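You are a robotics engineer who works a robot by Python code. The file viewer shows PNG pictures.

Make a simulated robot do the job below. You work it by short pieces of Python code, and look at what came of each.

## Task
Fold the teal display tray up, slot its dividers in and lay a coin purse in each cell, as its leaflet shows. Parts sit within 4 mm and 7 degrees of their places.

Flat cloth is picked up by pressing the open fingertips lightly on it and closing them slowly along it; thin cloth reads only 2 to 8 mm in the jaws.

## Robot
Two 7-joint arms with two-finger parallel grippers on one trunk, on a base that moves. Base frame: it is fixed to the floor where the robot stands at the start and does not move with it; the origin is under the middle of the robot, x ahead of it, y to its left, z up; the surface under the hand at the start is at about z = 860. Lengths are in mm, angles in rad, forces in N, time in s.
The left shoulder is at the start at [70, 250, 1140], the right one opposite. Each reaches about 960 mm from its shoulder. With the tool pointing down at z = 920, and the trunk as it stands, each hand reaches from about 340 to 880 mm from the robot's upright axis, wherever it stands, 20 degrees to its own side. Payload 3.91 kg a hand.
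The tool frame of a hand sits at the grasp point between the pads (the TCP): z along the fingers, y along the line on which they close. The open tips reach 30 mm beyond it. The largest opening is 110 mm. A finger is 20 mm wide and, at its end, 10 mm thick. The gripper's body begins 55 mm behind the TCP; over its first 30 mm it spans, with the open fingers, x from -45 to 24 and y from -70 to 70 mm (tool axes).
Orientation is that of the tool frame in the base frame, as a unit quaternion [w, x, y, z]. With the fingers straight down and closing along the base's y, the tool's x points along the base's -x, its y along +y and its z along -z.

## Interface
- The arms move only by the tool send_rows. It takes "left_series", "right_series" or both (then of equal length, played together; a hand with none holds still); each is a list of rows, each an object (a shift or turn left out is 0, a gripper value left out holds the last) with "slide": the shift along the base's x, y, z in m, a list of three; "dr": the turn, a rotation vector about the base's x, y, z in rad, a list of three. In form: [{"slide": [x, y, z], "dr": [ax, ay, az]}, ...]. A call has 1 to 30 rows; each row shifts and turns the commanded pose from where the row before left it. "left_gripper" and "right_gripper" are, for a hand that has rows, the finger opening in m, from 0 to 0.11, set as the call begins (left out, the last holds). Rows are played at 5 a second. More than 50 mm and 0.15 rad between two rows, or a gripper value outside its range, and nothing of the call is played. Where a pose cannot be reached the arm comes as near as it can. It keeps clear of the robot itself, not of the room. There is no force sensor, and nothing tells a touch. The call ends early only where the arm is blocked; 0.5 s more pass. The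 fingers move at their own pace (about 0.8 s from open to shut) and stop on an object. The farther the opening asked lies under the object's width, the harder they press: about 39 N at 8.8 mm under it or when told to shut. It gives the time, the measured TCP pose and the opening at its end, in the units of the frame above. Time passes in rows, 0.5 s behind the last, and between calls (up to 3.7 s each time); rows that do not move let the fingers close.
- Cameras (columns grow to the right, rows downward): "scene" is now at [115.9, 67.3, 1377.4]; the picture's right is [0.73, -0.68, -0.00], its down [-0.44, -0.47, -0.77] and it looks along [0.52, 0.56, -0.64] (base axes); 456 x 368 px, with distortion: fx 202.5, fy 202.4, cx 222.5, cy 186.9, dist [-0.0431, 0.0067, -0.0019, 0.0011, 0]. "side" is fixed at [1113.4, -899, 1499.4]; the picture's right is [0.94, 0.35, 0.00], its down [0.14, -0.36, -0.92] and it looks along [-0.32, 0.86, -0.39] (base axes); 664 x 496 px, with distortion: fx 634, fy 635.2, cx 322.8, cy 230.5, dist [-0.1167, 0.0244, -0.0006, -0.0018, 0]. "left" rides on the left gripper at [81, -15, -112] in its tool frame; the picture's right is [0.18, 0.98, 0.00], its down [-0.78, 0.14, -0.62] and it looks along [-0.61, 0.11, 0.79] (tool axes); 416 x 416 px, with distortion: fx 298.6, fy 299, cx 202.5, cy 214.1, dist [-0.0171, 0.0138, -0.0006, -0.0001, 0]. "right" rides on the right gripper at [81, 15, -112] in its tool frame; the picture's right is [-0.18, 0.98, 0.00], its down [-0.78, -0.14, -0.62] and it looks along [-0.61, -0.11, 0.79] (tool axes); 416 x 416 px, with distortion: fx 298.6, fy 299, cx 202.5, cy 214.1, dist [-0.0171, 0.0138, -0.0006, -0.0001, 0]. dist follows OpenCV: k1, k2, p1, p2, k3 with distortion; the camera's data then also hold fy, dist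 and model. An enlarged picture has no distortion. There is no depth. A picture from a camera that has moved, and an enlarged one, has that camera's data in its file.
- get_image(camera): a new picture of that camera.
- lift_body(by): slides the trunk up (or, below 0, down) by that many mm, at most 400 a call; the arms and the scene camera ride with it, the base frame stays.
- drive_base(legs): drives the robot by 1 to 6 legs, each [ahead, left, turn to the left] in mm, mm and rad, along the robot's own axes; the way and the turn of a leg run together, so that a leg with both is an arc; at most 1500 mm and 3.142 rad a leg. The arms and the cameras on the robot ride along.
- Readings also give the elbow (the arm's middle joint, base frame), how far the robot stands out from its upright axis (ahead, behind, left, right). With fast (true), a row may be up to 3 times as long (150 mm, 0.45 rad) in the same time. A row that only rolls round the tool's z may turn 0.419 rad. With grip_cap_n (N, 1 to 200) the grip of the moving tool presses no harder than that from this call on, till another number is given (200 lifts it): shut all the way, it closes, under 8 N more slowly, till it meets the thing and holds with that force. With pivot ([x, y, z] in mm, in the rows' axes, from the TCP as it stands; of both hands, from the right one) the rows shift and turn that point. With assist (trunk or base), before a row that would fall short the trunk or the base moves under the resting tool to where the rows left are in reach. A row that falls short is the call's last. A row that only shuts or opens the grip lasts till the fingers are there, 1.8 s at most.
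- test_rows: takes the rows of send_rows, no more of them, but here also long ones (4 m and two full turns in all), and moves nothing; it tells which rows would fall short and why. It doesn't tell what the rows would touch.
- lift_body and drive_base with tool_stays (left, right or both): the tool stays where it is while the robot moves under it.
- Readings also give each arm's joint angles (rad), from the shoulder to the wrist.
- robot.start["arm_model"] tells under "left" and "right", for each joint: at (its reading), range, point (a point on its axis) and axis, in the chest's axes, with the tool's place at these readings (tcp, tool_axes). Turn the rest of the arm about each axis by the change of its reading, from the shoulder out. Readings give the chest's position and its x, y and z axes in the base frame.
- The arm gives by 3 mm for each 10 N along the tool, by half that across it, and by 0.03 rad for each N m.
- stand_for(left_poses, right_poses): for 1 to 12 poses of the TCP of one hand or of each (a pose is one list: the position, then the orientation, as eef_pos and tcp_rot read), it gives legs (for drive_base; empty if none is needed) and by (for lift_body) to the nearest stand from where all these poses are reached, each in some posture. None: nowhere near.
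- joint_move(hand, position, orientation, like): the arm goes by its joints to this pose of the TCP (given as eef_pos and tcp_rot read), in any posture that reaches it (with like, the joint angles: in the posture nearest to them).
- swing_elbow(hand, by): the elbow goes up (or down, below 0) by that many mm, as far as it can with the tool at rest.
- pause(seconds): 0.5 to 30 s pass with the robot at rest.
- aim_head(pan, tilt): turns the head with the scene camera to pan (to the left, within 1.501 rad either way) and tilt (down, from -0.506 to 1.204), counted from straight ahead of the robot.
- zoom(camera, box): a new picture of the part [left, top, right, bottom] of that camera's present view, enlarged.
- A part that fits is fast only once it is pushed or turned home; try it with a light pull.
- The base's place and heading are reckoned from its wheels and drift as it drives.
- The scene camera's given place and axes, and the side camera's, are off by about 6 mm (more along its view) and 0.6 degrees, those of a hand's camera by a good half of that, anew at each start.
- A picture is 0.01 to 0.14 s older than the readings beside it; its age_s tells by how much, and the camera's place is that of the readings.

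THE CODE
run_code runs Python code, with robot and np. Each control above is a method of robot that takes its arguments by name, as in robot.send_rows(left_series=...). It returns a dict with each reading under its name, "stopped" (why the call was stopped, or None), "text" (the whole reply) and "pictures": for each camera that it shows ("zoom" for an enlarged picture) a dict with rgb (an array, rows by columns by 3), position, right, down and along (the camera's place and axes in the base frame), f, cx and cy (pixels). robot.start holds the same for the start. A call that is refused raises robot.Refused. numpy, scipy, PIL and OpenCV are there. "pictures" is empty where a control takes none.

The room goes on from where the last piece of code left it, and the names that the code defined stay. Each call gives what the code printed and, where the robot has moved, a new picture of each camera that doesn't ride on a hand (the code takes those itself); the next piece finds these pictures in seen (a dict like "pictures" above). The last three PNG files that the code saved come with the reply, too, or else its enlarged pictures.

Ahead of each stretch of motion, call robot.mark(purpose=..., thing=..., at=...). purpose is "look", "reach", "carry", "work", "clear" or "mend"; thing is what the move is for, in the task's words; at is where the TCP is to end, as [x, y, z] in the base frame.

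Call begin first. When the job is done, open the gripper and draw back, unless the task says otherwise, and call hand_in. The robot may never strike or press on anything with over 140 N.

Request:
begin()

```text
The code runs in /workdir/runs/start0.
time_s: 0.0
left_eef_pos: [170.8, 553.0, 1130.5]
left_tcp_rot: [-0.001, 0.001, 1.0, -0.001]
left_opening: 109.9
left_joint angles: [2.032, 0.038, 1.182, 2.262, 0.991, 1.539, 0.759]
left_elbow: [420.7, 282.6, 1322.8]
right_eef_pos: [420.6, 48.9, 1141.5]
right_tcp_rot: [0.0, 0.0, 1.0, 0.0]
right_opening: 110.0
right_joint angles: [1.63, 0.126, -1.101, 1.85, 1.77, -2.009, 1.782]
right_elbow: [466.0, -280.3, 1172.8]
trunk travel left (down, up): [-575.0, 365.0]
robot x, y, heading: [0.0, -1.4, 0.003]
stands out: [538.0, 290.0, 622.0, 355.0]
chest position: [4.7, 2.1, 1138.6]
chest axes: [[1.0, 0.0, -0.0035], [0.0, 1.0, -0.0011], [0.0035, 0.0011, 1.0]]
head pan, tilt: [0.822, 0.689]
at 0 s; pictures: scene, side
```

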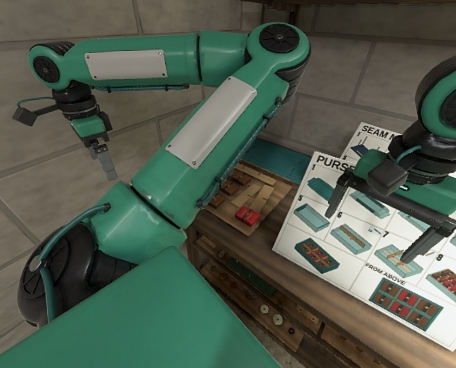

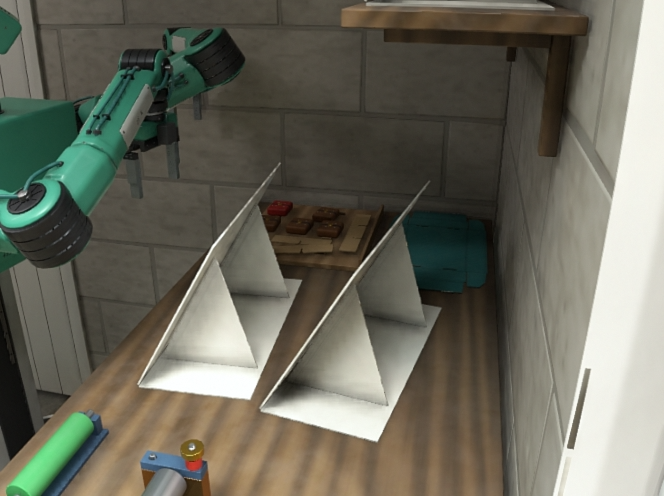

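```python
from PIL import Image
import cv2, json
print(robot.start.keys())
print(robot.start['arm_model'])
def save(p,name,scale=1):
    im=Image.fromarray(p['rgb'])
    if scale!=1: im=im.resize((int(im.width*scale),int(im.height*scale)),Image.LANCZOS)
    im.save(name)
z=robot.zoom(camera='scene',box=[270,130,456,340]); print(z['text']); p=z['pictures']['zoom']; print(p['rgb'].shape)
save(p,'a.png',1.5)
r=robot.get_image(camera='right'); save(r['pictures']['right'],'b.png',2)
r=robot.get_image(camera='left'); save(r['pictures']['left'],'c.png',2); print(r['text']); print({k:v for k,v in r['pictures']['left'].items() if k!='rgb'})
```

```text
dict_keys(['stopped', 'text', 'time_s', 'left_eef_pos', 'left_tcp_rot', 'left_opening', 'left_joint angles', 'left_elbow', 'right_eef_pos', 'right_tcp_rot', 'right_opening', 'right_joint angles', 'right_elbow', 'trunk travel left (down, up)', 'robot x, y, heading', 'stands out', 'chest position', 'chest axes', 'head pan, tilt', 'pictures', 'arm_model'])
{'left': {'at': [2.03174, 0.03892, 1.18124, 2.26212, 0.991, 1.53886, 0.75852], 'range': [[-1.15192, 2.96706], [-0.40143, 2.56563], [-2.56563, 2.56563], [0.03491, 2.51327], [-2.86234, 2.86234], [-2.00713, 2.00713], [-3.00197, 3.00197]], 'point': [[66.0, 173.1, 0.8], [66.0, 248.7, 0.8], [173.2, 253.3, 54.6], [419.3, 282.6, 186.4], [344.6, 376.3, 193.2], [162.1, 549.3, 184.3], [162.4, 549.4, 129.3]], 'axis': [[0.0, -1.0, -0.0011], [-0.4479, -0.001, 0.8941], [-0.8934, -0.0384, -0.4476], [-0.4011, -0.3804, 0.8333], [0.7254, -0.6874, 0.0353], [-0.6877, -0.726, -0.005], [-0.006, -0.0013, 1.0]], 'slides': [False, False, False, False, False, False, False], 'tcp': [163.2, 549.5, -5.7], 'tool_axes': [[-1.0, -0.0001, -0.006], [-0.0001, 1.0, 0.0013], [0.006, 0.0013, -1.0]]}, 'right': {'at': [1.63014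, 0.12619, -1.10165, 1.84935, 1.76994, -2.00887, 1.78111], 'range': [[-1.15192, 2.96706], [-0.40143, 2.56563], [-2.56563, 2.56563], [0.03491, 2.51327], [-2.86234, 2.86234], [-2.00713, 2.00713], [-3.00197, 3.00197]], 'point': [[66.0, -175.7, 0.4], [66.0, -251.3, 0.3], [184.8, -266.4, 7.8], [463.7, -283.9, 34.4], [460.5, -176.7, 88.3], [412.2, 45.9, 195.2], [412.6, 46.0, 140.2]], 'axis': [[0.0, -1.0, -0.0011], [0.0629, 0.0011, -0.998], [0.9901, -0.1258, 0.0622], [-0.1128, -0.4496, 0.8861], [-0.1919, 0.8848, 0.4245], [0.978, 0.2086, 0.0072], [0.007, 0.0018, -1.0]], 'slides': [False, False, False, False, False, False, False], 'tcp': [413.5, 46.2, 5.2], 'tool_axes': [[-1.0, 0.0002, -0.007], [0.0001, 1.0, 0.0018], [0.007, 0.0018, -1.0]]}}
1.67 times; it has an f, cx and cy of its own
(373, 456, 3)
taken
{'position': array([  90. ,  536.5, 1242.6]), 'right': array([-1.776e-01,  9.841e-01, -8.000e-04]), 'down': array([0.7763, 0.1406, 0.6144]), 'along': array([ 0.6047,  0.1086, -0.789 ]), 'f': 298.6, 'cx': 202.5, 'cy': 214.1, 'fy': 299.0, 'dist': array([-0.0171,  0.0138, -0.0006, -0.0001,  0.    ]), 'model': 'radial', 'age_s': 0.12}
at 0 s; pictures: a.png, b.png, c.png
```

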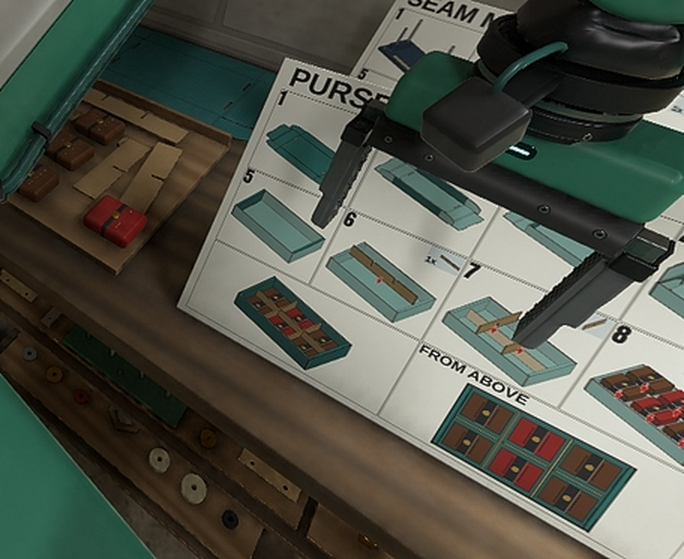

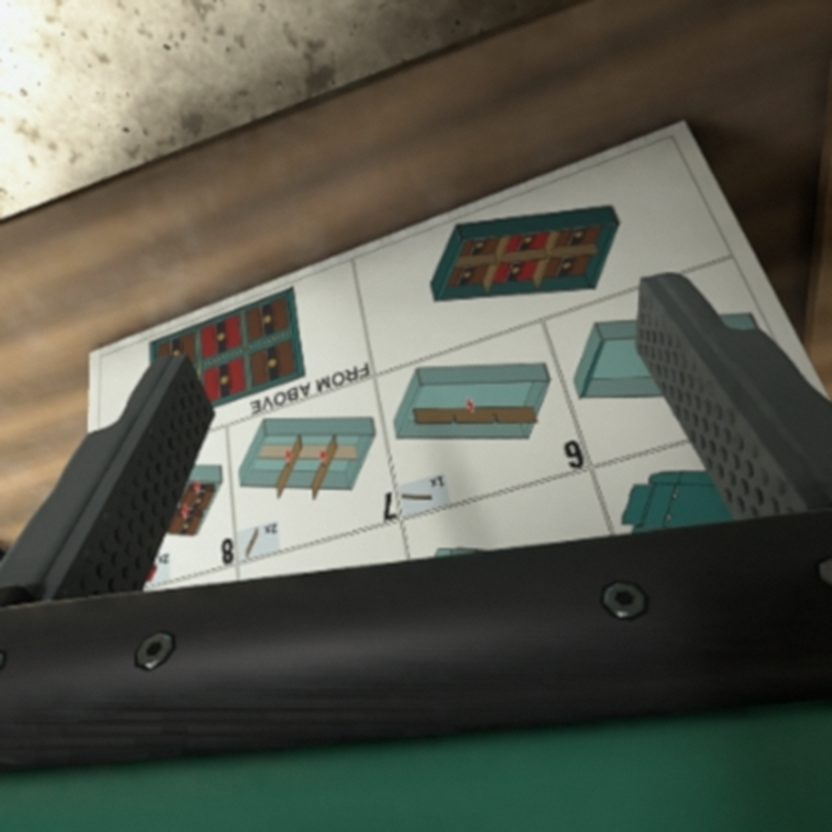

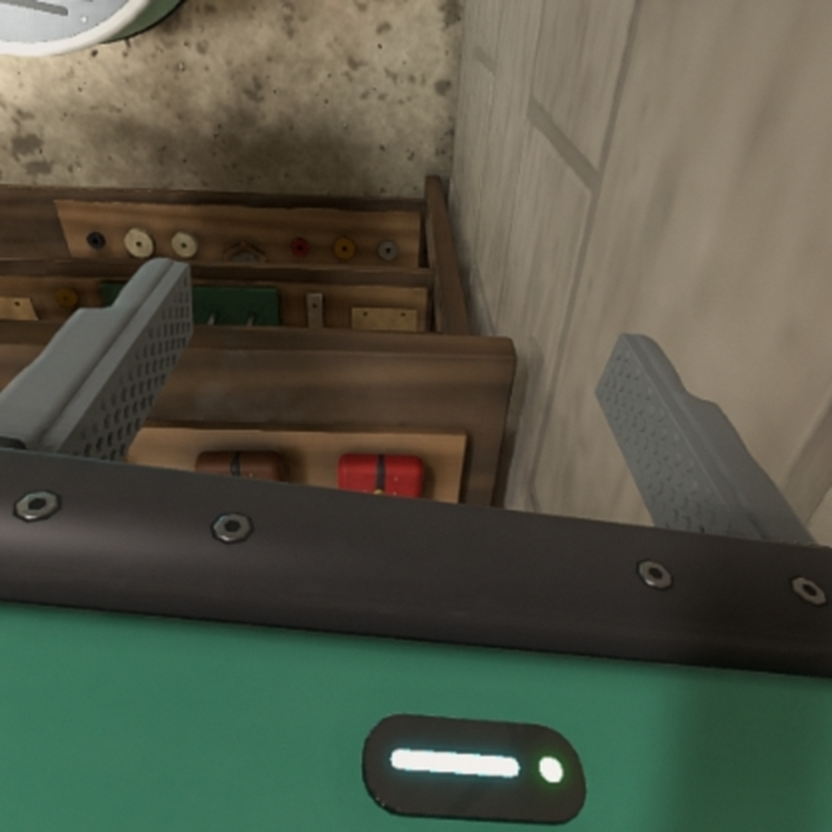

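```python
def Z(cam,box,name=None,scale=1):
    z=robot.zoom(camera=cam,box=box); p=z['pictures']['zoom']
    if name: save(p,name,scale)
    return p
p=Z('side',[240,170,500,320],'a.png',1.5); print({k:v for k,v in p.items() if k!='rgb'})
p=Z('scene',[295,165,385,245],'b.png',2)
p=Z('scene',[370,170,456,290],'c.png',2)
```

```text
{'position': array([1113.4, -899. , 1499.4]), 'right': array([0.936, 0.352, 0.   ]), 'down': array([ 0.1361, -0.3619, -0.9222]), 'along': array([-0.3246,  0.8632, -0.3867]), 'f': 1602.9, 'cx': 209.9, 'cy': 211.6, 'age_s': 0.142}
at 0 s; pictures: a.png, b.png, c.png
```

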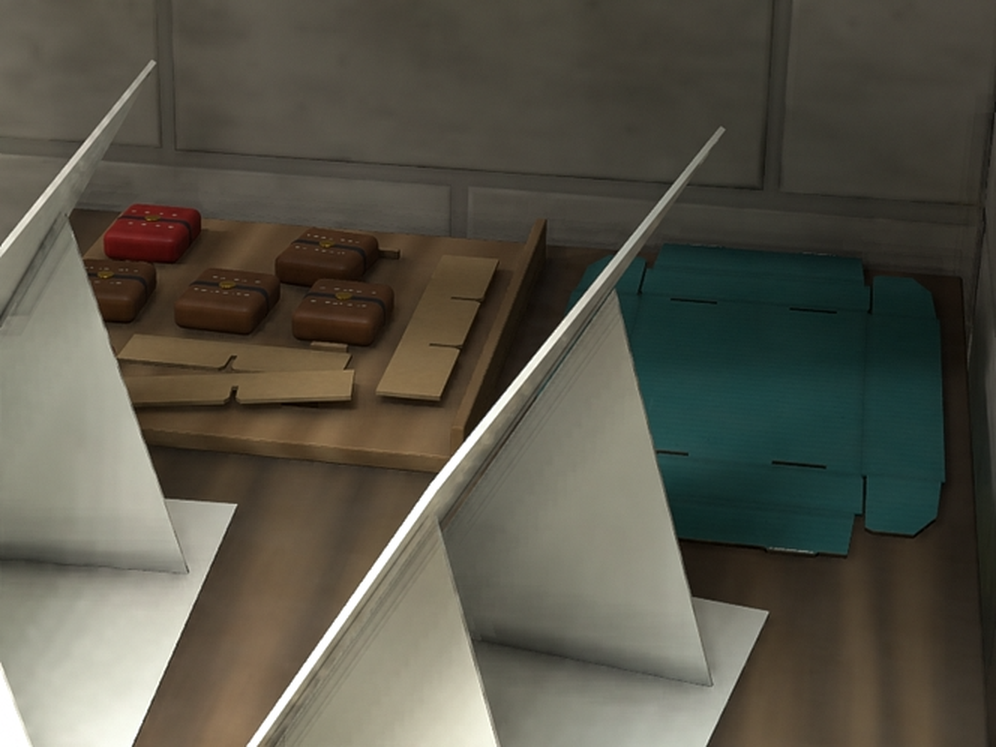

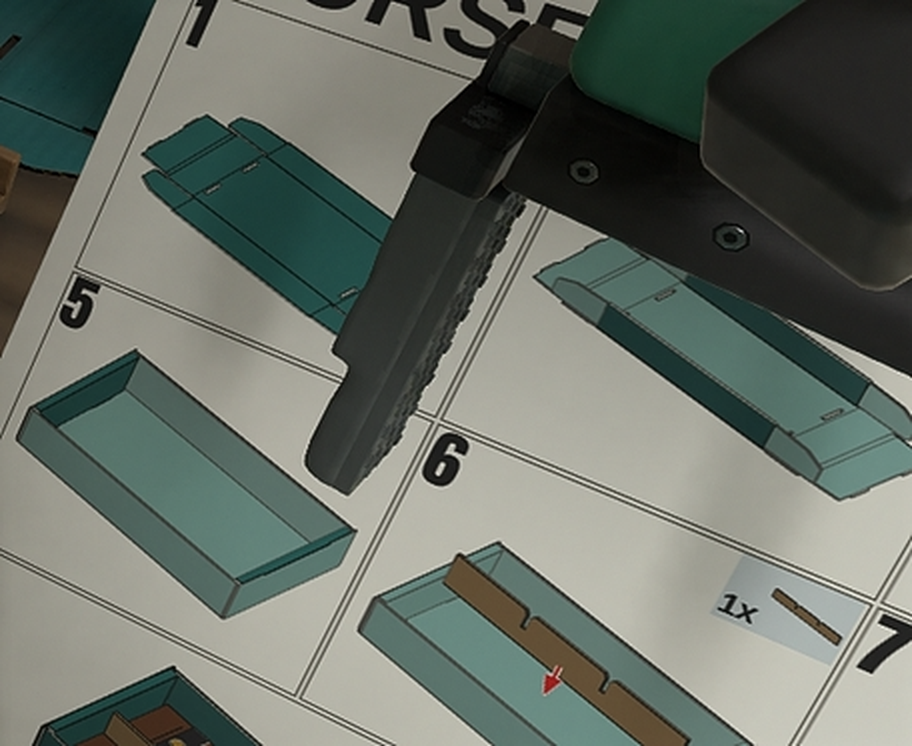

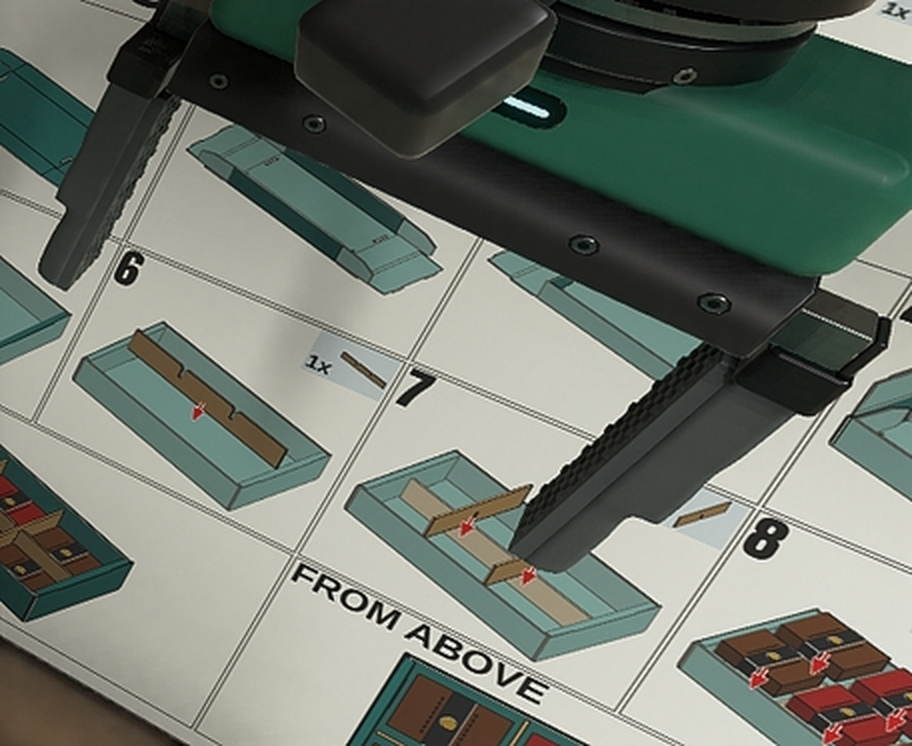

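```python
from scipy.spatial.transform import Rotation as R
def ray(p,u,v):
    fx=p['f']; fy=p.get('fy',fx)
    if p.get('dist') is not None:
        K=np.array([[fx,0,p['cx']],[0,fy,p['cy']],[0,0,1.]])
        x,y=cv2.undistortPoints(np.array([[[u,v]]],float),K,np.array(p['dist'],float))[0,0]
    else: x,y=(u-p['cx'])/fx,(v-p['cy'])/fy
    d=np.array(p['along'])+x*np.array(p['right'])+y*np.array(p['down'])
    return np.array(p['position'],float), d/np.linalg.norm(d)
def onz(p,u,v,z):
    o,d=ray(p,u,v); return o+d*(z-o[2])/d[2]
def proj(p,X):
    X=np.atleast_2d(np.array(X,float))-np.array(p['position'])
    c=np.stack([X@p['right'],X@p['down'],X@p['along']],1)
    x=c[:,0]/c[:,2]; y=c[:,1]/c[:,2]
    if p.get('dist') is not None:
        k1,k2,p1,p2,k3=p['dist']; r2=x*x+y*y; g=1+k1*r2+k2*r2*r2+k3*r2**3
        x,y=x*g+2*p1*x*y+p2*(r2+2*x*x), y*g+p1*(r2+2*y*y)+2*p2*x*y
    return np.stack([p['f']*x+p['cx'],p.get('fy',p['f'])*y+p['cy']],1)
def tri(*obs):
    A=np.zeros((3,3)); b=np.zeros(3); rs=[]
    for p,u,v in obs:
        o,d=ray(p,u,v); M=np.eye(3)-np.outer(d,d); A+=M; b+=M@o; rs.append((o,M))
    X=np.linalg.solve(A,b)
    return X,[round(float(np.linalg.norm(M@(X-o))),1) for o,M in rs]
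np.set_printoptions(precision=1,suppress=True,linewidth=160)
S0=robot.start['pictures']['side']; C0=robot.start['pictures']['scene']
pz=Z('side',[240,170,500,320]); print(pz['rgb'].shape)
for n,(u,v) in dict(tableFarBack=(963,277),trayA=(848,555),trayB=(863,259),trayC=(664,245),trayE=(944,482),trayF=(938,318),base1=(862,476),base2=(868,314),board1=(452,470),board2=(546,250),leaf1=(237,505),leaf2=(768,612)).items():
    print(n,onz(pz,u/1.5,v/1.5,860))
for n,(u,v) in dict(l1a=(139,384),l1b=(250,399),l1c=(301,281),l2a=(261,409),l2b=(378,441),l2c=(441,307),tf1=(197,257),tf2=(0,470),tb=(502,495)).items():
    print(n,onz(S0,u,v,860))
print(onz(C0,272,250,860),onz(C0,189,222,860),onz(C0,370,368,860))
print(tri((S0,280,163),(C0,316,150)), tri((S0,429,181),(C0,361,122)))
p=Z('scene',[180,120,330,260],'a.png',2)
p=Z('side',[390,195,500,300],'b.png',1.5)
p=Z('side',[250,190,390,280],'c.png',1.5)
```

```text
(498, 664, 3)
tableFarBack [985.  761.8 860. ]
trayA [974.8 312.7 860. ]
trayB [912.4 772.3 860. ]
trayC [770.  749.2 860. ]
trayE [1013.4  423.7  860. ]
trayF [977.9 678.  860. ]
base1 [966.8 414.6 860. ]
base2 [931.8 668.3 860. ]
board1 [736.3 336.5 860. ]
board2 [690.9 708.5 860. ]
leaf1 [633.4 249.1 860. ]
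leaf2 [945.1 233.7 860. ]
l1a [ 522.6 -199.7  860. ]
l1b [ 713.4 -167.1  860. ]
l1c [632.6 243.8 860. ]
l2a [ 740.8 -183.5  860. ]
l2b [ 933.6 -190.1  860. ]
l2c [943.7 236.6 860. ]
tf1 [353.8 270.4 860. ]
tf2 [ 458.6 -445.4  860. ]
tb [1119.5 -237.4  860. ]
[448. 214. 860.] [333.4 466.3 860. ] [369.8 -83.6 860. ]
(array([ 592.9,  236. , 1125.7]), [0.6, 0.6]) (array([ 901.1,  230.2, 1121.4]), [4.3, 4.3])
at 0 s; pictures: a.png, b.png, c.png
```

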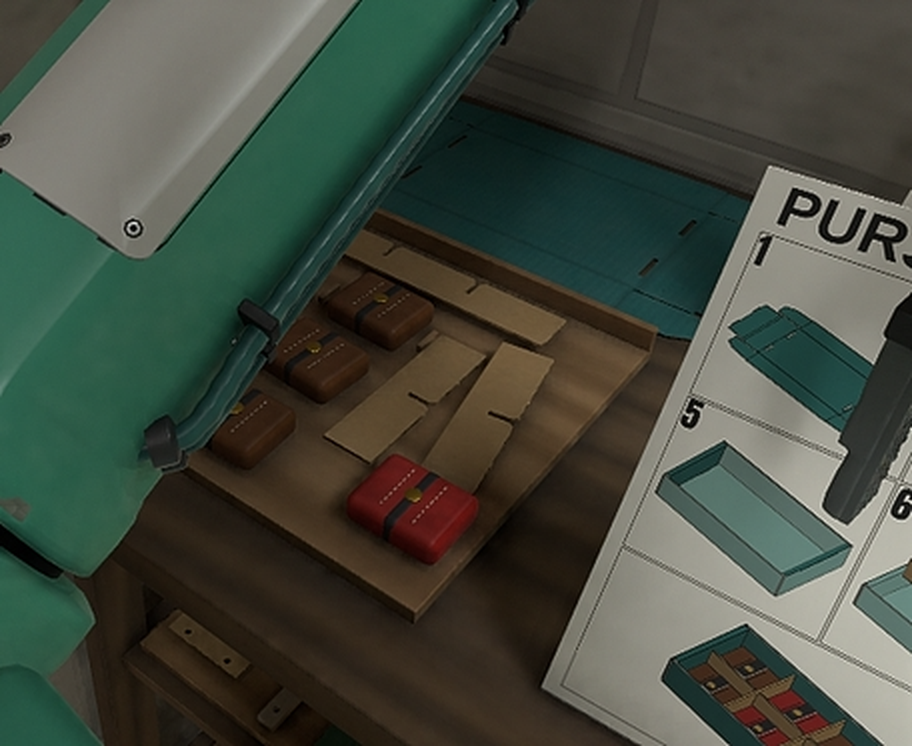

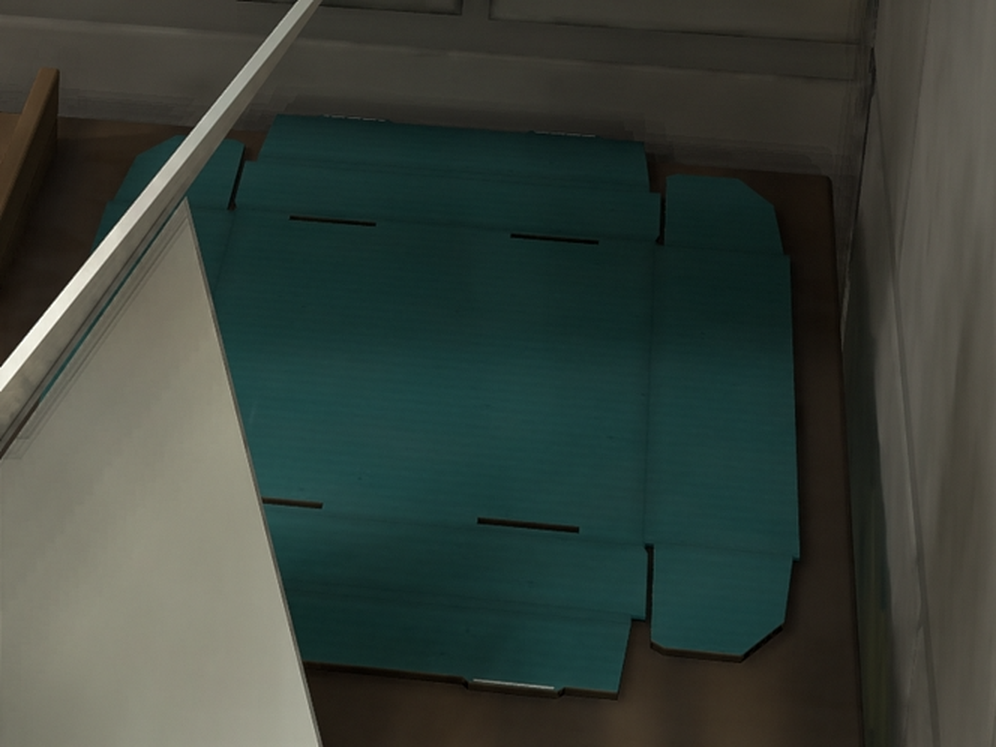

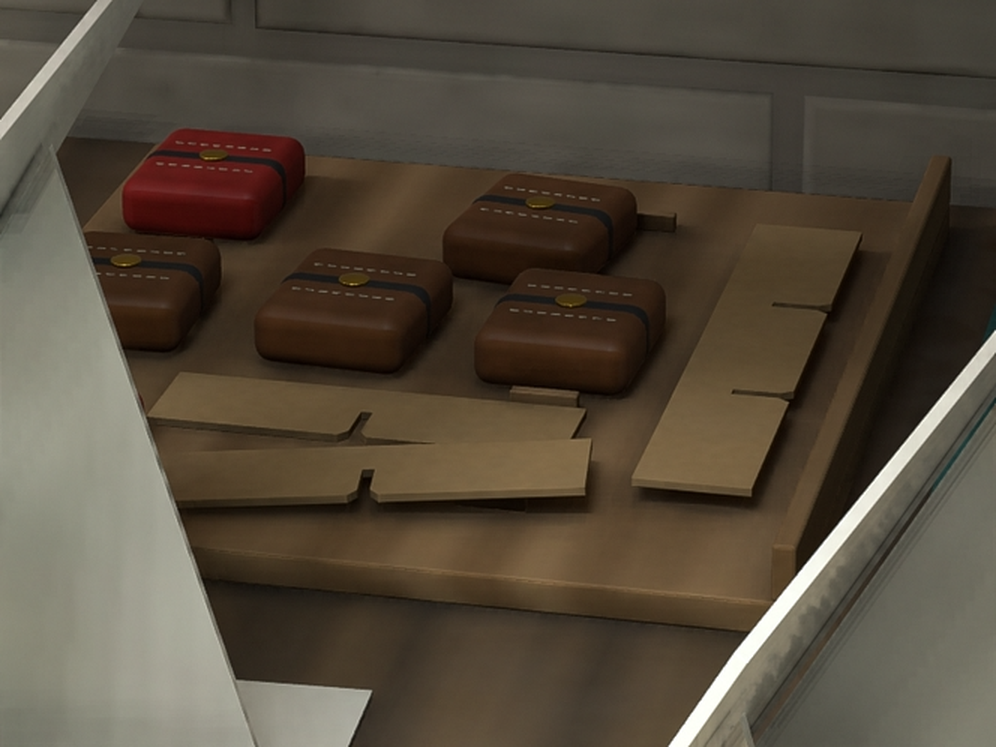

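```python
L0=robot.get_image(camera='left')['pictures']['left']; R0=robot.get_image(camera='right')['pictures']['right']
for n,(u,v,z) in dict(corner=(513,340,860),edge=(190,328,860),end=(495,505,860),wall1=(452,175,0),wall2=(462,2,0),leg=(432,178,0),board=(466,435,872),board2=(130,428,872),base=(30,52,250),base2=(150,0,250)).items():
    print(n,onz(L0,u/2,v/2,z))
print('right cam edge',onz(R0,0,110,860),onz(R0,290,2,860))
print('leaf',onz(R0,343,61,862),onz(R0,45,176,862))
p=Z('left',[130,0,300,260],'a.png',2)
p=Z('side',[0,280,300,496],'b.png',1.5)
save(robot.get_image(camera='side')['pictures']['side'],'c.png',1.6)
```

```text
corner [289.2 652.2 860. ]
edge [321.  420.7 860. ]
end [455.1 684.7 860. ]
wall1 [399.4 686.4   0. ]
wall2 [122.6 640.    0. ]
leg [412.1 648.4   0. ]
board [372.1 636.4 872. ]
board2 [412.6 374.  872. ]
base [281.3  29.8 250. ]
base2 [189.2 202.2 250. ]
right cam edge [ 424.6 -220.8  860. ] [374.9 153.6 860. ]
leaf [443.7 215.  862. ] [ 526.5 -210.7  862. ]
at 0 s; pictures: a.png, b.png, c.png
```

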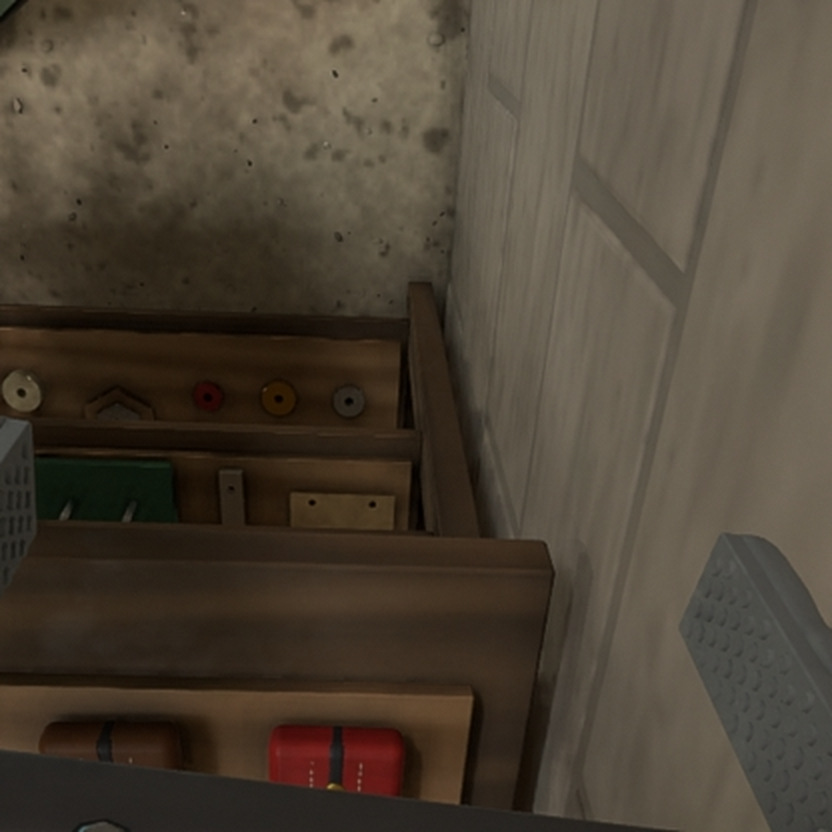

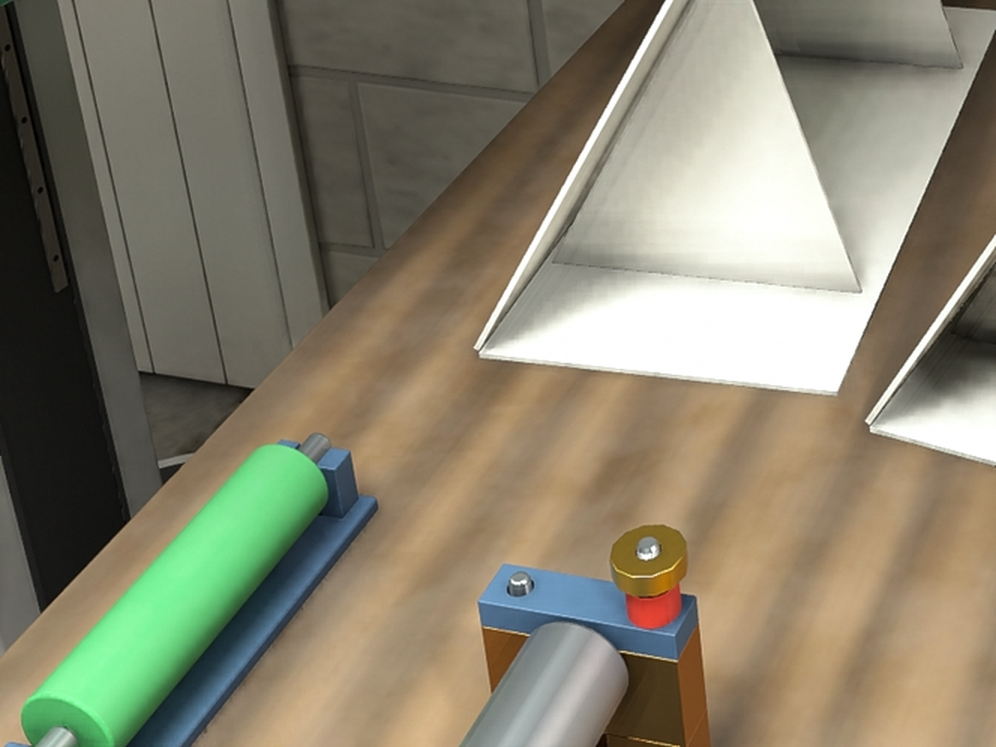

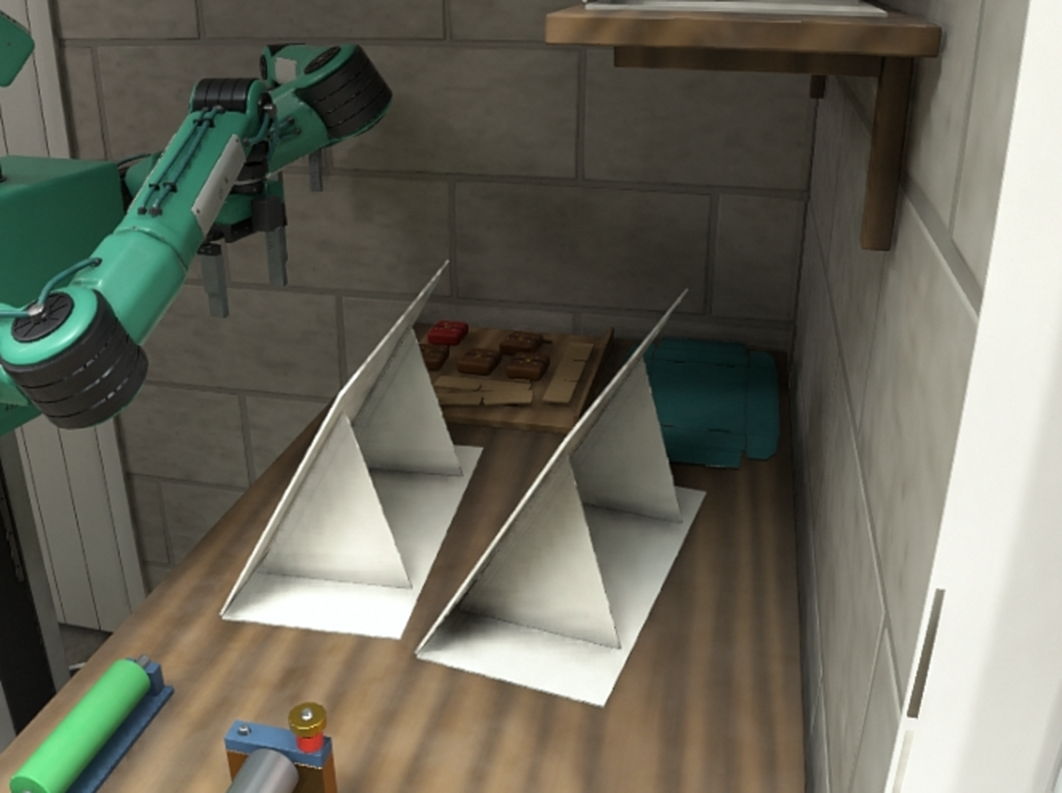

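```python
TH=0.143
U=np.array([np.cos(TH),np.sin(TH),0]); V=np.array([-np.sin(TH),np.cos(TH),0]); W=np.array([0,0,1.])
RM=np.stack([U,V,W],1)
def room(X): return np.array(X)@RM
def base(X): return np.array(X,float)@RM.T
def onplane(p,u,v,n,c):
    o,d=ray(p,u,v); return o+d*(c-o@n)/(d@n)
print('side cam',room(S0['position']))
for n,(u,v) in dict(cornerlow=(795,340),cornerhi=(815,110)).items(): print(n,room(onplane(S0,u/1.6,v/1.6,V,625)))
for uw in (1090,1100,1110):
  print(uw,[room(onplane(S0,u/1.6,v/1.6,U,uw)) for (u,v) in [(890,250),(910,60),(938,28),(938,55),(825,97)]])
print(robot.start['text'])
AM=robot.start['arm_model']
def fk(hand,q,full=False):
    m=AM[hand]; Rr=np.eye(3); t=np.zeros(3); pts=[]; axs=[]
    for i in range(7):
        p=np.array(m['point'][i]); a=np.array(m['axis'][i]); a=a/np.linalg.norm(a)
        pts.append(Rr@p+t); axs.append(Rr@a)
        Ri=R.from_rotvec(a*(q[i]-m['at'][i])).as_matrix()
        t=Rr@(p-Ri@p)+t; Rr=Rr@Ri
    P=Rr@np.array(m['tcp'])+t; A=Rr@np.array(m['tool_axes']).T
    return (P,A,np.array(pts),np.array(axs)) if full else (P,A)
for h in ('left','right'):
    P,A,pts,axs=fk(h,AM[h]['at'],True); print(h,P,np.linalg.norm(pts[3]-pts[1]),np.linalg.norm(pts[5]-pts[3]),np.linalg.norm(P-pts[5]))
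    P,A,pts,axs=fk(h,np.zeros(7),True); print(P); print(pts); print(np.round(axs,2)); print(np.round(A,2))
p=Z('side',[330,0,600,200],'a.png',1.2)
p=Z('side',[0,0,260,496],'b.png',1.5)
```

```text
side cam [  973.9 -1048.5  1499.4]
cornerlow [1095.1  625.   878.4]
cornerhi [1089.3  625.  1267.2]
1090 [array([1090. , -297.2, 1296.7]), array([1090. , -278.6, 1431. ]), array([1090. , -374.9, 1459.5]), array([1090. , -386.4, 1444.4]), array([1090. ,  458.5, 1309.2])]
1100 [array([1100. , -232.5, 1279.2]), array([1100. , -212.2, 1425.1]), array([1100. , -316.9, 1456.1]), array([1100. , -329.3, 1439.6]), array([1100. ,  588.4, 1292.8])]
1110 [array([1110. , -167.8, 1261.8]), array([1110. , -145.9, 1419.3]), array([1110. , -258.9, 1452.7]), array([1110. , -272.3, 1434.9]), array([1110. ,  718.2, 1276.4])]
time_s: 0.0
left_eef_pos: [170.8, 553.0, 1130.5]
left_tcp_rot: [-0.001, 0.001, 1.0, -0.001]
left_opening: 109.9
left_joint angles: [2.032, 0.038, 1.182, 2.262, 0.991, 1.539, 0.759]
left_elbow: [420.7, 282.6, 1322.8]
right_eef_pos: [420.6, 48.9, 1141.5]
right_tcp_rot: [0.0, 0.0, 1.0, 0.0]
right_opening: 110.0
right_joint angles: [1.63, 0.126, -1.101, 1.85, 1.77, -2.009, 1.782]
right_elbow: [466.0, -280.3, 1172.8]
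trunk travel left (down, up): [-575.0, 365.0]
robot x, y, heading: [0.0, -1.4, 0.003]
stands out: [538.0, 290.0, 622.0, 355.0]
chest position: [4.7, 2.1, 1138.6]
chest axes: [[1.0, 0.0, -0.0035], [0.0, 1.0, -0.0011], [0.0035, 0.0011, 1.0]]
head pan, tilt: [0.822, 0.689]
left [163.2 549.5  -5.7] 400.52148506665657 370.52009392204354 190.00328944520933
[  69.4  249.8 -959.1]
[[  66.   173.1    0.8]
 [  65.9  248.7    0.9]
 [  66.4  248.8 -119.1]
 [  87.5  249.2 -399. ]
 [  67.9  249.3 -517.5]
 [  68.8  249.6 -769.1]
 [  68.9  249.7 -824.1]]
[[ 0. -1. -0.]
 [ 1. -0.  0.]
 [-0. -0.  1.]
 [ 0. -1. -0.]
 [-0. -0.  1.]
 [ 0. -1. -0.]
 [-0. -0.  1.]]
[[-1.  0.  0.]
 [ 0.  1.  0.]
 [-0.  0. -1.]]
right [413.5  46.2   5.2] 400.4882769819861 370.5090147351343 190.00468415278607
[  69.4 -250.1 -959.6]
[[  66.  -175.7    0.4]
 [  66.  -251.3    0.3]
 [  66.4 -251.2 -119.7]
 [  87.5 -250.8 -399.6]
 [  67.9 -250.6 -518. ]
 [  68.8 -250.2 -769.6]
 [  69.  -250.2 -824.6]]
[[ 0. -1. -0.]
 [-1.  0. -0.]
 [ 0.  0. -1.]
 [-0. -1. -0.]
 [ 0.  0. -1.]
 [ 0. -1. -0.]
 [ 0.  0. -1.]]
[[-1. -0.  0.]
 [-0.  1.  0.]
 [-0.  0. -1.]]
at 0 s; pictures: a.png, b.png
```

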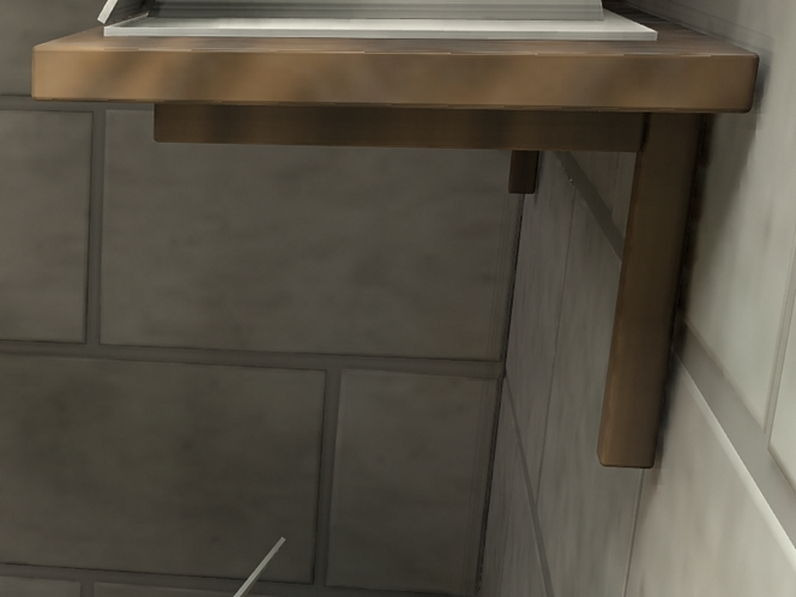

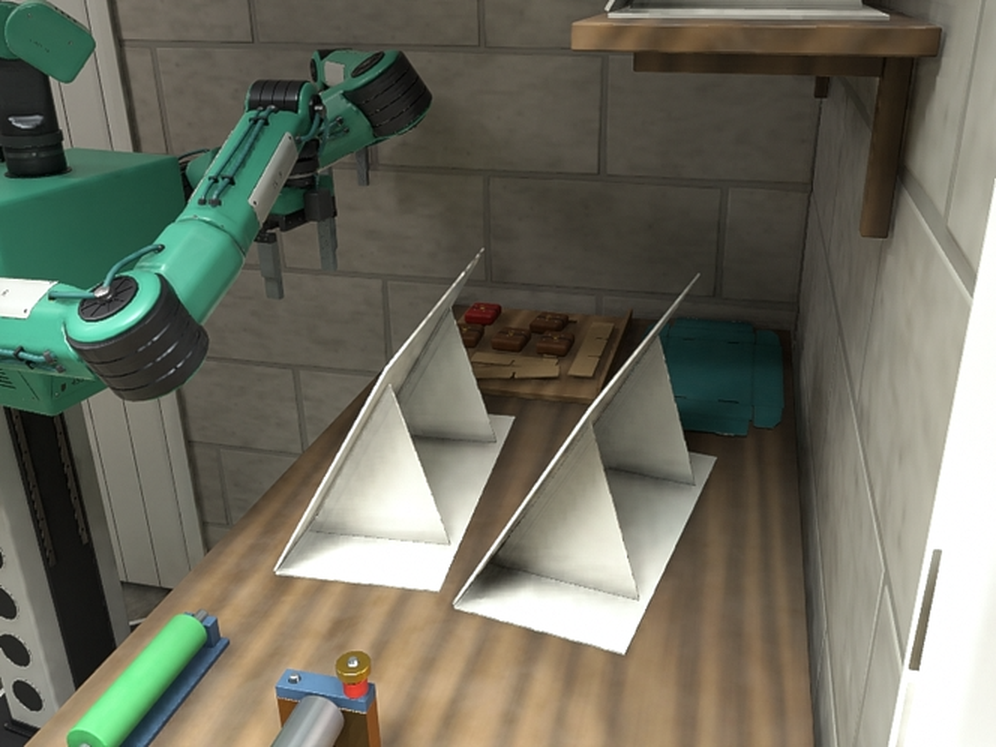

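```python
r=robot.test_rows(left_series=[{'slide':[0.3,-0.25,0.0],'dr':[0,0,0]}]); print(r['text']); print(r.keys())
r=robot.test_rows(left_series=[{'slide':[0.6,-0.3,-0.15],'dr':[0,0,0]},{'slide':[0.1,0,-0.05]}]); print(r['text'])
def quat(A):
    q=R.from_matrix(A).as_quat(); return [q[3],q[0],q[1],q[2]]
def mat(q): return R.from_quat([q[1],q[2],q[3],q[0]]).as_matrix()
D0=np.diag([-1.,1,-1])
DR=RM@D0
try:
    r=robot.stand_for(left_poses=[list(base([1020,400,900]))+quat(DR)],right_poses=[list(base([900,330,900]))+quat(DR)]); print(r['text'])
except Exception as e: print(e)
p=Z('right',[60,90,240,270],'a.png',2)
p=Z('scene',[355,255,456,345],'b.png',2)
# chest front
print(room(onplane(S0,181/1.5,160/1.5,np.array([0,1.,0]),170)), onplane(S0,181/1.5,160/1.5,np.array([0,1.,0]),170), onplane(S0,52/1.5,415/1.5,np.array([0,1.,0]),-170))
```

```text
left hand would fall short: row 1 (row 1: the arm would meet the robot's body; short by 207.0 mm and 0.0 rad; another posture of the arm reaches the last pose; with assist the robot looks for a place from which the rows are in reach)
dict_keys(['stopped', 'text', 'left hand would fall short', 'pictures'])
left hand would fall short: row 1, 2 (row 1: the arm would meet the robot's body; short by 258.0 mm and 0.0 rad; no clear posture reaches the last pose from here; it does with the base 100.0 mm ahead and 0.0 to the left; it does with the tool turned by [0.0, -0.524, 0.0] rad about the base axes; with assist the robot looks for a place from which the rows are in reach)
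legs: None
by: None
[ 283.1  131.  1233.4] [ 261.5  170.  1233.4] [ 301.1 -170.  1005.8]
at 0 s; pictures: scene, side, a.png, b.png
```

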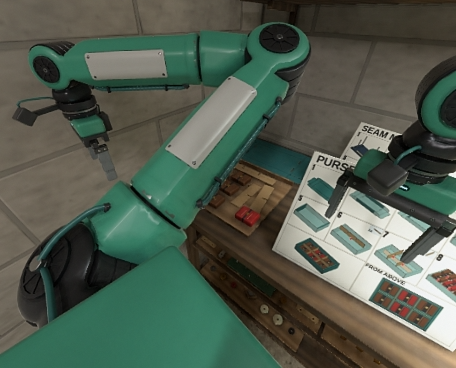

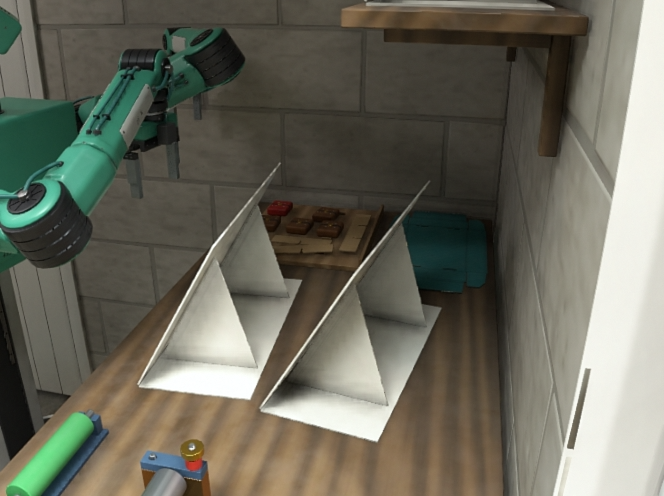

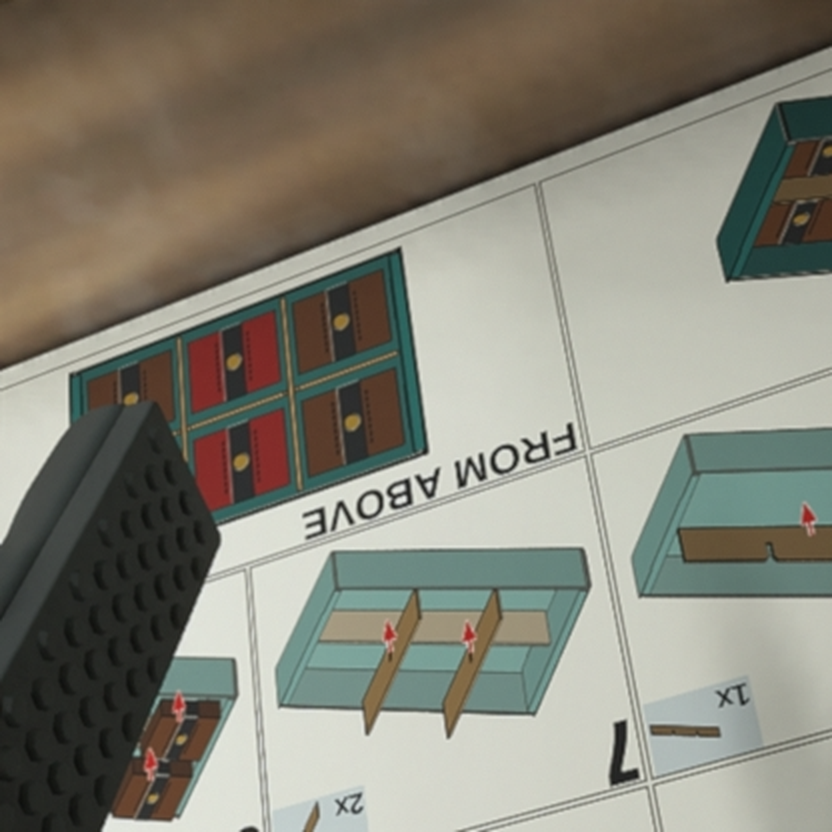

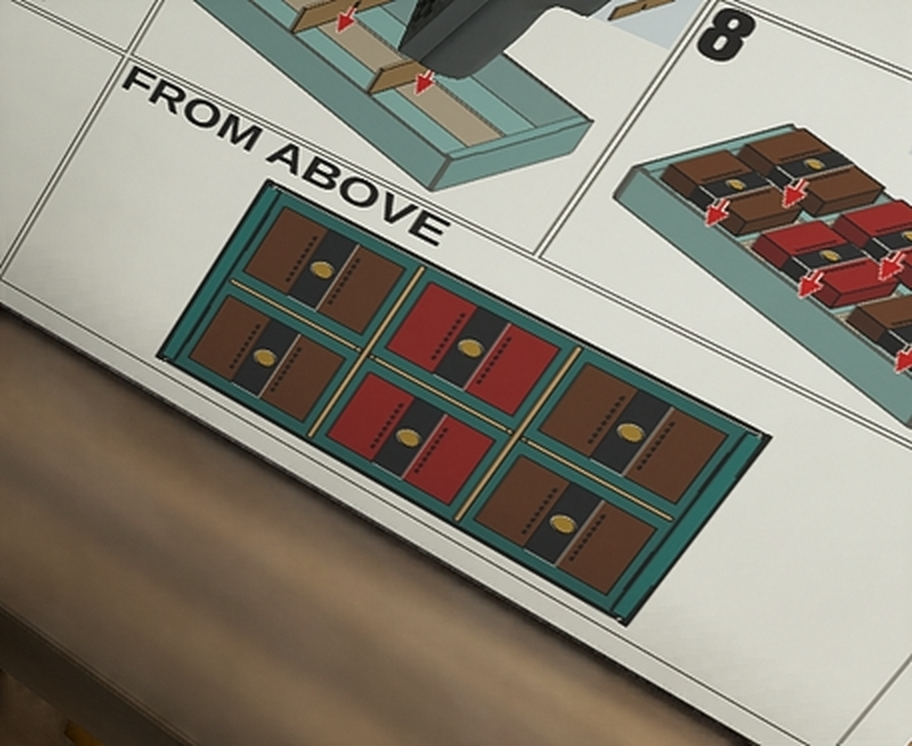

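```python
from scipy.optimize import least_squares
print('col',[onplane(S0,125/1.5,610/1.5,np.array([0,1.,0]),y) for y in (-80,0,80)])
print('chest corner',[onz(C0,172,247,z) for z in (1200,1230)], tri((C0,172,247),(S0,181/1.5,160/1.5)))
def ik(hand,P,A,q0,elbow_dir=None,w=0.02):
    # P,A in chest axes
    m=AM[hand]; lo,hi=np.array(m['range']).T
    q0=np.clip(q0,lo+0.02,hi-0.02)
    def f(q):
        p,a,pts,_=fk(hand,q,True)
        e=[(p-P),200*R.from_matrix(a@A.T).as_rotvec()]
        if elbow_dir is not None:
            s,el,wr=pts[1],pts[3],pts[5]; n=(wr-s)/np.linalg.norm(wr-s)
            d=(el-s)-n*((el-s)@n); d/=np.linalg.norm(d); t=np.array(elbow_dir,float); t=t-n*(t@n); t/=np.linalg.norm(t)
            e.append(3*(d-t))
        else: e.append(w*50*(q-q0))
        return np.concatenate(e)
    s=least_squares(f,q0,bounds=(lo+0.01,hi-0.01)); p,a,pts,_=fk(hand,s.x,True)
    return s.x,np.linalg.norm(p-P),np.linalg.norm(R.from_matrix(a@A.T).as_rotvec()),pts
def iks(hand,P,A,ed,n=12,seed=0):
    rng=np.random.default_rng(seed); lo,hi=np.array(AM[hand]['range']).T; out=[]
    for i in range(n):
        q,e,er,pts=ik(hand,np.array(P,float),A,rng.uniform(lo,hi),ed)
        if e<1 and er<0.01 and not any(np.abs(q-o[0]).max()<0.1 for o in out): out.append((q,pts[3]))
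    return out
np.set_printoptions(precision=2,suppress=True,linewidth=160)
for P in ([560,180,-120],[750,130,-330],[400,200,-330]):
  for ed in ([0,0,1],[0,1,1],[0,1,0]):
    print(P,ed,iks('left',P,D0,ed,8))
```

```text
col [array([263.1, -80. , 647.7]), array([180.1,   0. , 564.5]), array([ 97. ,  80. , 481.3])]
chest corner [array([ 158.3,  188.8, 1200. ]), array([ 151.1,  168.3, 1230. ])] (array([ 183. ,  224. , 1196.5]), [33.6, 33.6])
[560, 180, -120] [0, 0, 1] [(array([-0.93,  2.56,  0.89,  1.82, -1.1 ,  1.2 , -2.17]), array([347.63, 456.66, 195.51])), (array([ 2.4 ,  0.4 , -2.56,  1.82, -0.83,  0.98, -2.35]), array([329.  , 393.46, 265.96]))]
[560, 180, -120] [0, 1, 1] [(array([-0.93,  2.56,  0.89,  1.82, -1.1 ,  1.2 , -2.17]), array([347.67, 456.65, 195.46])), (array([ 2.35,  0.47, -2.46,  1.82, -0.93,  1.05, -2.28]), array([335.3 , 417.4 , 244.62]))]
[560, 180, -120] [0, 1, 0] [(array([-1.14,  2.46,  1.19,  1.82, -1.27,  1.39, -2.09]), array([361.2 , 487.16, 129.08])), (array([ 1.71,  0.73, -1.57,  1.82, -1.45,  1.63, -2.04]), array([374.83, 500.  ,  44.07]))]
[750, 130, -330] [0, 0, 1] [(array([ 1.73,  0.07, -2.56,  0.92,  2.42, -0.99,  0.49]), array([463.03, 267.14,  50.03])), (array([ 1.73,  0.07, -2.56,  0.92, -0.72,  0.99, -2.65]), array([463.02, 267.23,  50.08]))]
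[750, 130, -330] [0, 1, 1] [(array([ 1.68,  0.14, -2.36,  0.92,  2.2 , -1.06,  0.56]), array([463.14, 291.13,  30.37])), (array([ 1.68,  0.14, -2.36,  0.92, -0.94,  1.06, -2.58]), array([463.12, 291.21,  30.42]))]
[750, 130, -330] [0, 1, 0] [(array([ 1.36,  0.27, -1.57,  0.92,  1.45, -1.41,  0.66]), array([448.7 , 336.52, -77.97])), (array([ 1.36,  0.27, -1.57,  0.92, -1.69,  1.41, -2.49]), array([448.67, 336.62, -77.97]))]
[400, 200, -330] [0, 0, 1] [(array([ 1.99,  0.58, -2.56,  2.26,  1.37, -0.78,  1.58]), array([383.89, 458.05, 125.41])), (array([ 1.99,  0.58, -2.56,  2.26, -1.77,  0.78, -1.56]), array([383.85, 458.11, 125.42]))]
[400, 200, -330] [0, 1, 1] [(array([ 1.99,  0.58, -2.55,  2.26,  1.37, -0.79,  1.58]), array([383.49, 459.48, 124.01])), (array([ 1.99,  0.58, -2.55,  2.26, -1.77,  0.79, -1.56]), array([383.44, 459.55, 124.01]))]
[400, 200, -330] [0, 1, 0] [(array([ 1.17,  0.92, -1.57,  2.26,  1.18, -1.48,  1.36]), array([303.32, 555.38, -99.23])), (array([ 1.17,  0.92, -1.57,  2.26, -1.96,  1.48, -1.79]), array([303.25, 555.44, -99.21]))]
at 0 s; pictures: none, as the robot has not moved
```

```python
qL=np.array(AM['left']['at']); qR=np.array(AM['right']['at'])
def segd(p,a,b):
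    t=np.clip((p-a)@(b-a)/((b-a)@(b-a)),0,1); return np.linalg.norm(p-a-t*(b-a))
def pathinfo(hand,qa,qb,n=21):
    Ps=[];ymax=-1e9;zmax=-1e9;zmin=1e9
    for t in np.linspace(0,1,n):
        P,A,pts,_=fk(hand,qa+t*(qb-qa),True); Ps.append(P)
        allp=np.array([P+A@np.array(o) for o in ([0,65,30],[0,-65,30],[100,0,-120],[0,75,-70],[0,-75,-70])]+[pts[3]+65*V,pts[5]+55*V])
        ymax=max(ymax,(allp@V).max()); zmax=max(zmax,allp[:,2].max()); zmin=min(zmin,allp[:,2].min())
    Ps=np.array(Ps); dev=max(segd(p,Ps[0],Ps[-1]) for p in Ps); sink=min(Ps[0,2],Ps[-1,2])-Ps[:,2].min()
    return round(dev),round(sink),round(ymax),round(zmin),round(zmax)
for qf in ([0.5,0,0,1.5,0,-1.3,0],[0.2,0,0,1.7,0,-1.0,0],[0.0,0,0,1.9,0,-1.3,0],[0.3,0.1,-0.3,1.7,0.3,-1.5,0],[0.6,0,0,1.3,0,-1.6,0],[0.9,0.4,-1.0,1.7,1.0,-1.6,0.8]):
    qf=np.array(qf,float); print(qf,fk('left',qf)[0],pathinfo('left',qL,qf))
for s,d in (([0.35,-0.1,0],[0,0,0]),([0.45,-0.15,-0.05],[0,0,0]),([0.5,-0.2,-0.05],[0,-0.5,0]),([0.55,-0.25,0],[0,-1.0,0]),([0.55,-0.1,0],[0,-1.0,0]),([0.55,-0.3,0.1],[0,-1.4,0])):
    print(s,d,robot.test_rows(left_series=[{'slide':s,'dr':d}])['text'])
```

```text
[ 0.5  0.   0.   1.5  0.  -1.3  0. ] [ 743.67  249.08 -347.69] (497, 0, 678, -371, 413)
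[ 0.2  0.   0.   1.7  0.  -1.   0. ] [ 671.9   249.14 -402.45] (446, 0, 661, -421, 354)
[ 0.   0.   0.   1.9  0.  -1.3  0. ] [ 551.45  249.2  -453.52] (441, 0, 655, -478, 340)
[ 0.3  0.1 -0.3  1.7  0.3 -1.5  0. ] [ 607.58  125.53 -421.8 ] (526, 0, 669, -455, 422)
[ 0.6  0.   0.   1.3  0.  -1.6  0. ] [ 722.45  249.14 -396.42] (550, 0, 692, -425, 441)
[ 0.9  0.4 -1.   1.7  1.  -1.6  0.8] [ 587.63   46.45 -308.22] (626, 0, 669, -351, 568)
[0.35, -0.1, 0] [0, 0, 0] every row is in reach
[0.45, -0.15, -0.05] [0, 0, 0] every row is in reach
[0.5, -0.2, -0.05] [0, -0.5, 0] left hand would fall short: row 1 (row 1: the arm would meet the robot's body; short by 19.0 mm and 0.017 rad; another posture of the arm reaches the last pose; with assist the robot looks for a place from which the rows are in reach)
[0.55, -0.25, 0] [0, -1.0, 0] left hand would fall short: row 1 (row 1: the arm would meet the robot's body; short by 153.0 mm and 0.244 rad; another posture of the arm reaches the last pose; with assist the robot looks for a place from which the rows are in reach)
[0.55, -0.1, 0] [0, -1.0, 0] every row is in reach
[0.55, -0.3, 0.1] [0, -1.4, 0] left hand would fall short: row 1 (row 1: the arm would meet the robot's body; short by 360.0 mm and 0.785 rad; another posture of the arm reaches the last pose; with assist the robot looks for a place from which the rows are in reach)
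at 0 s; pictures: scene, side
```

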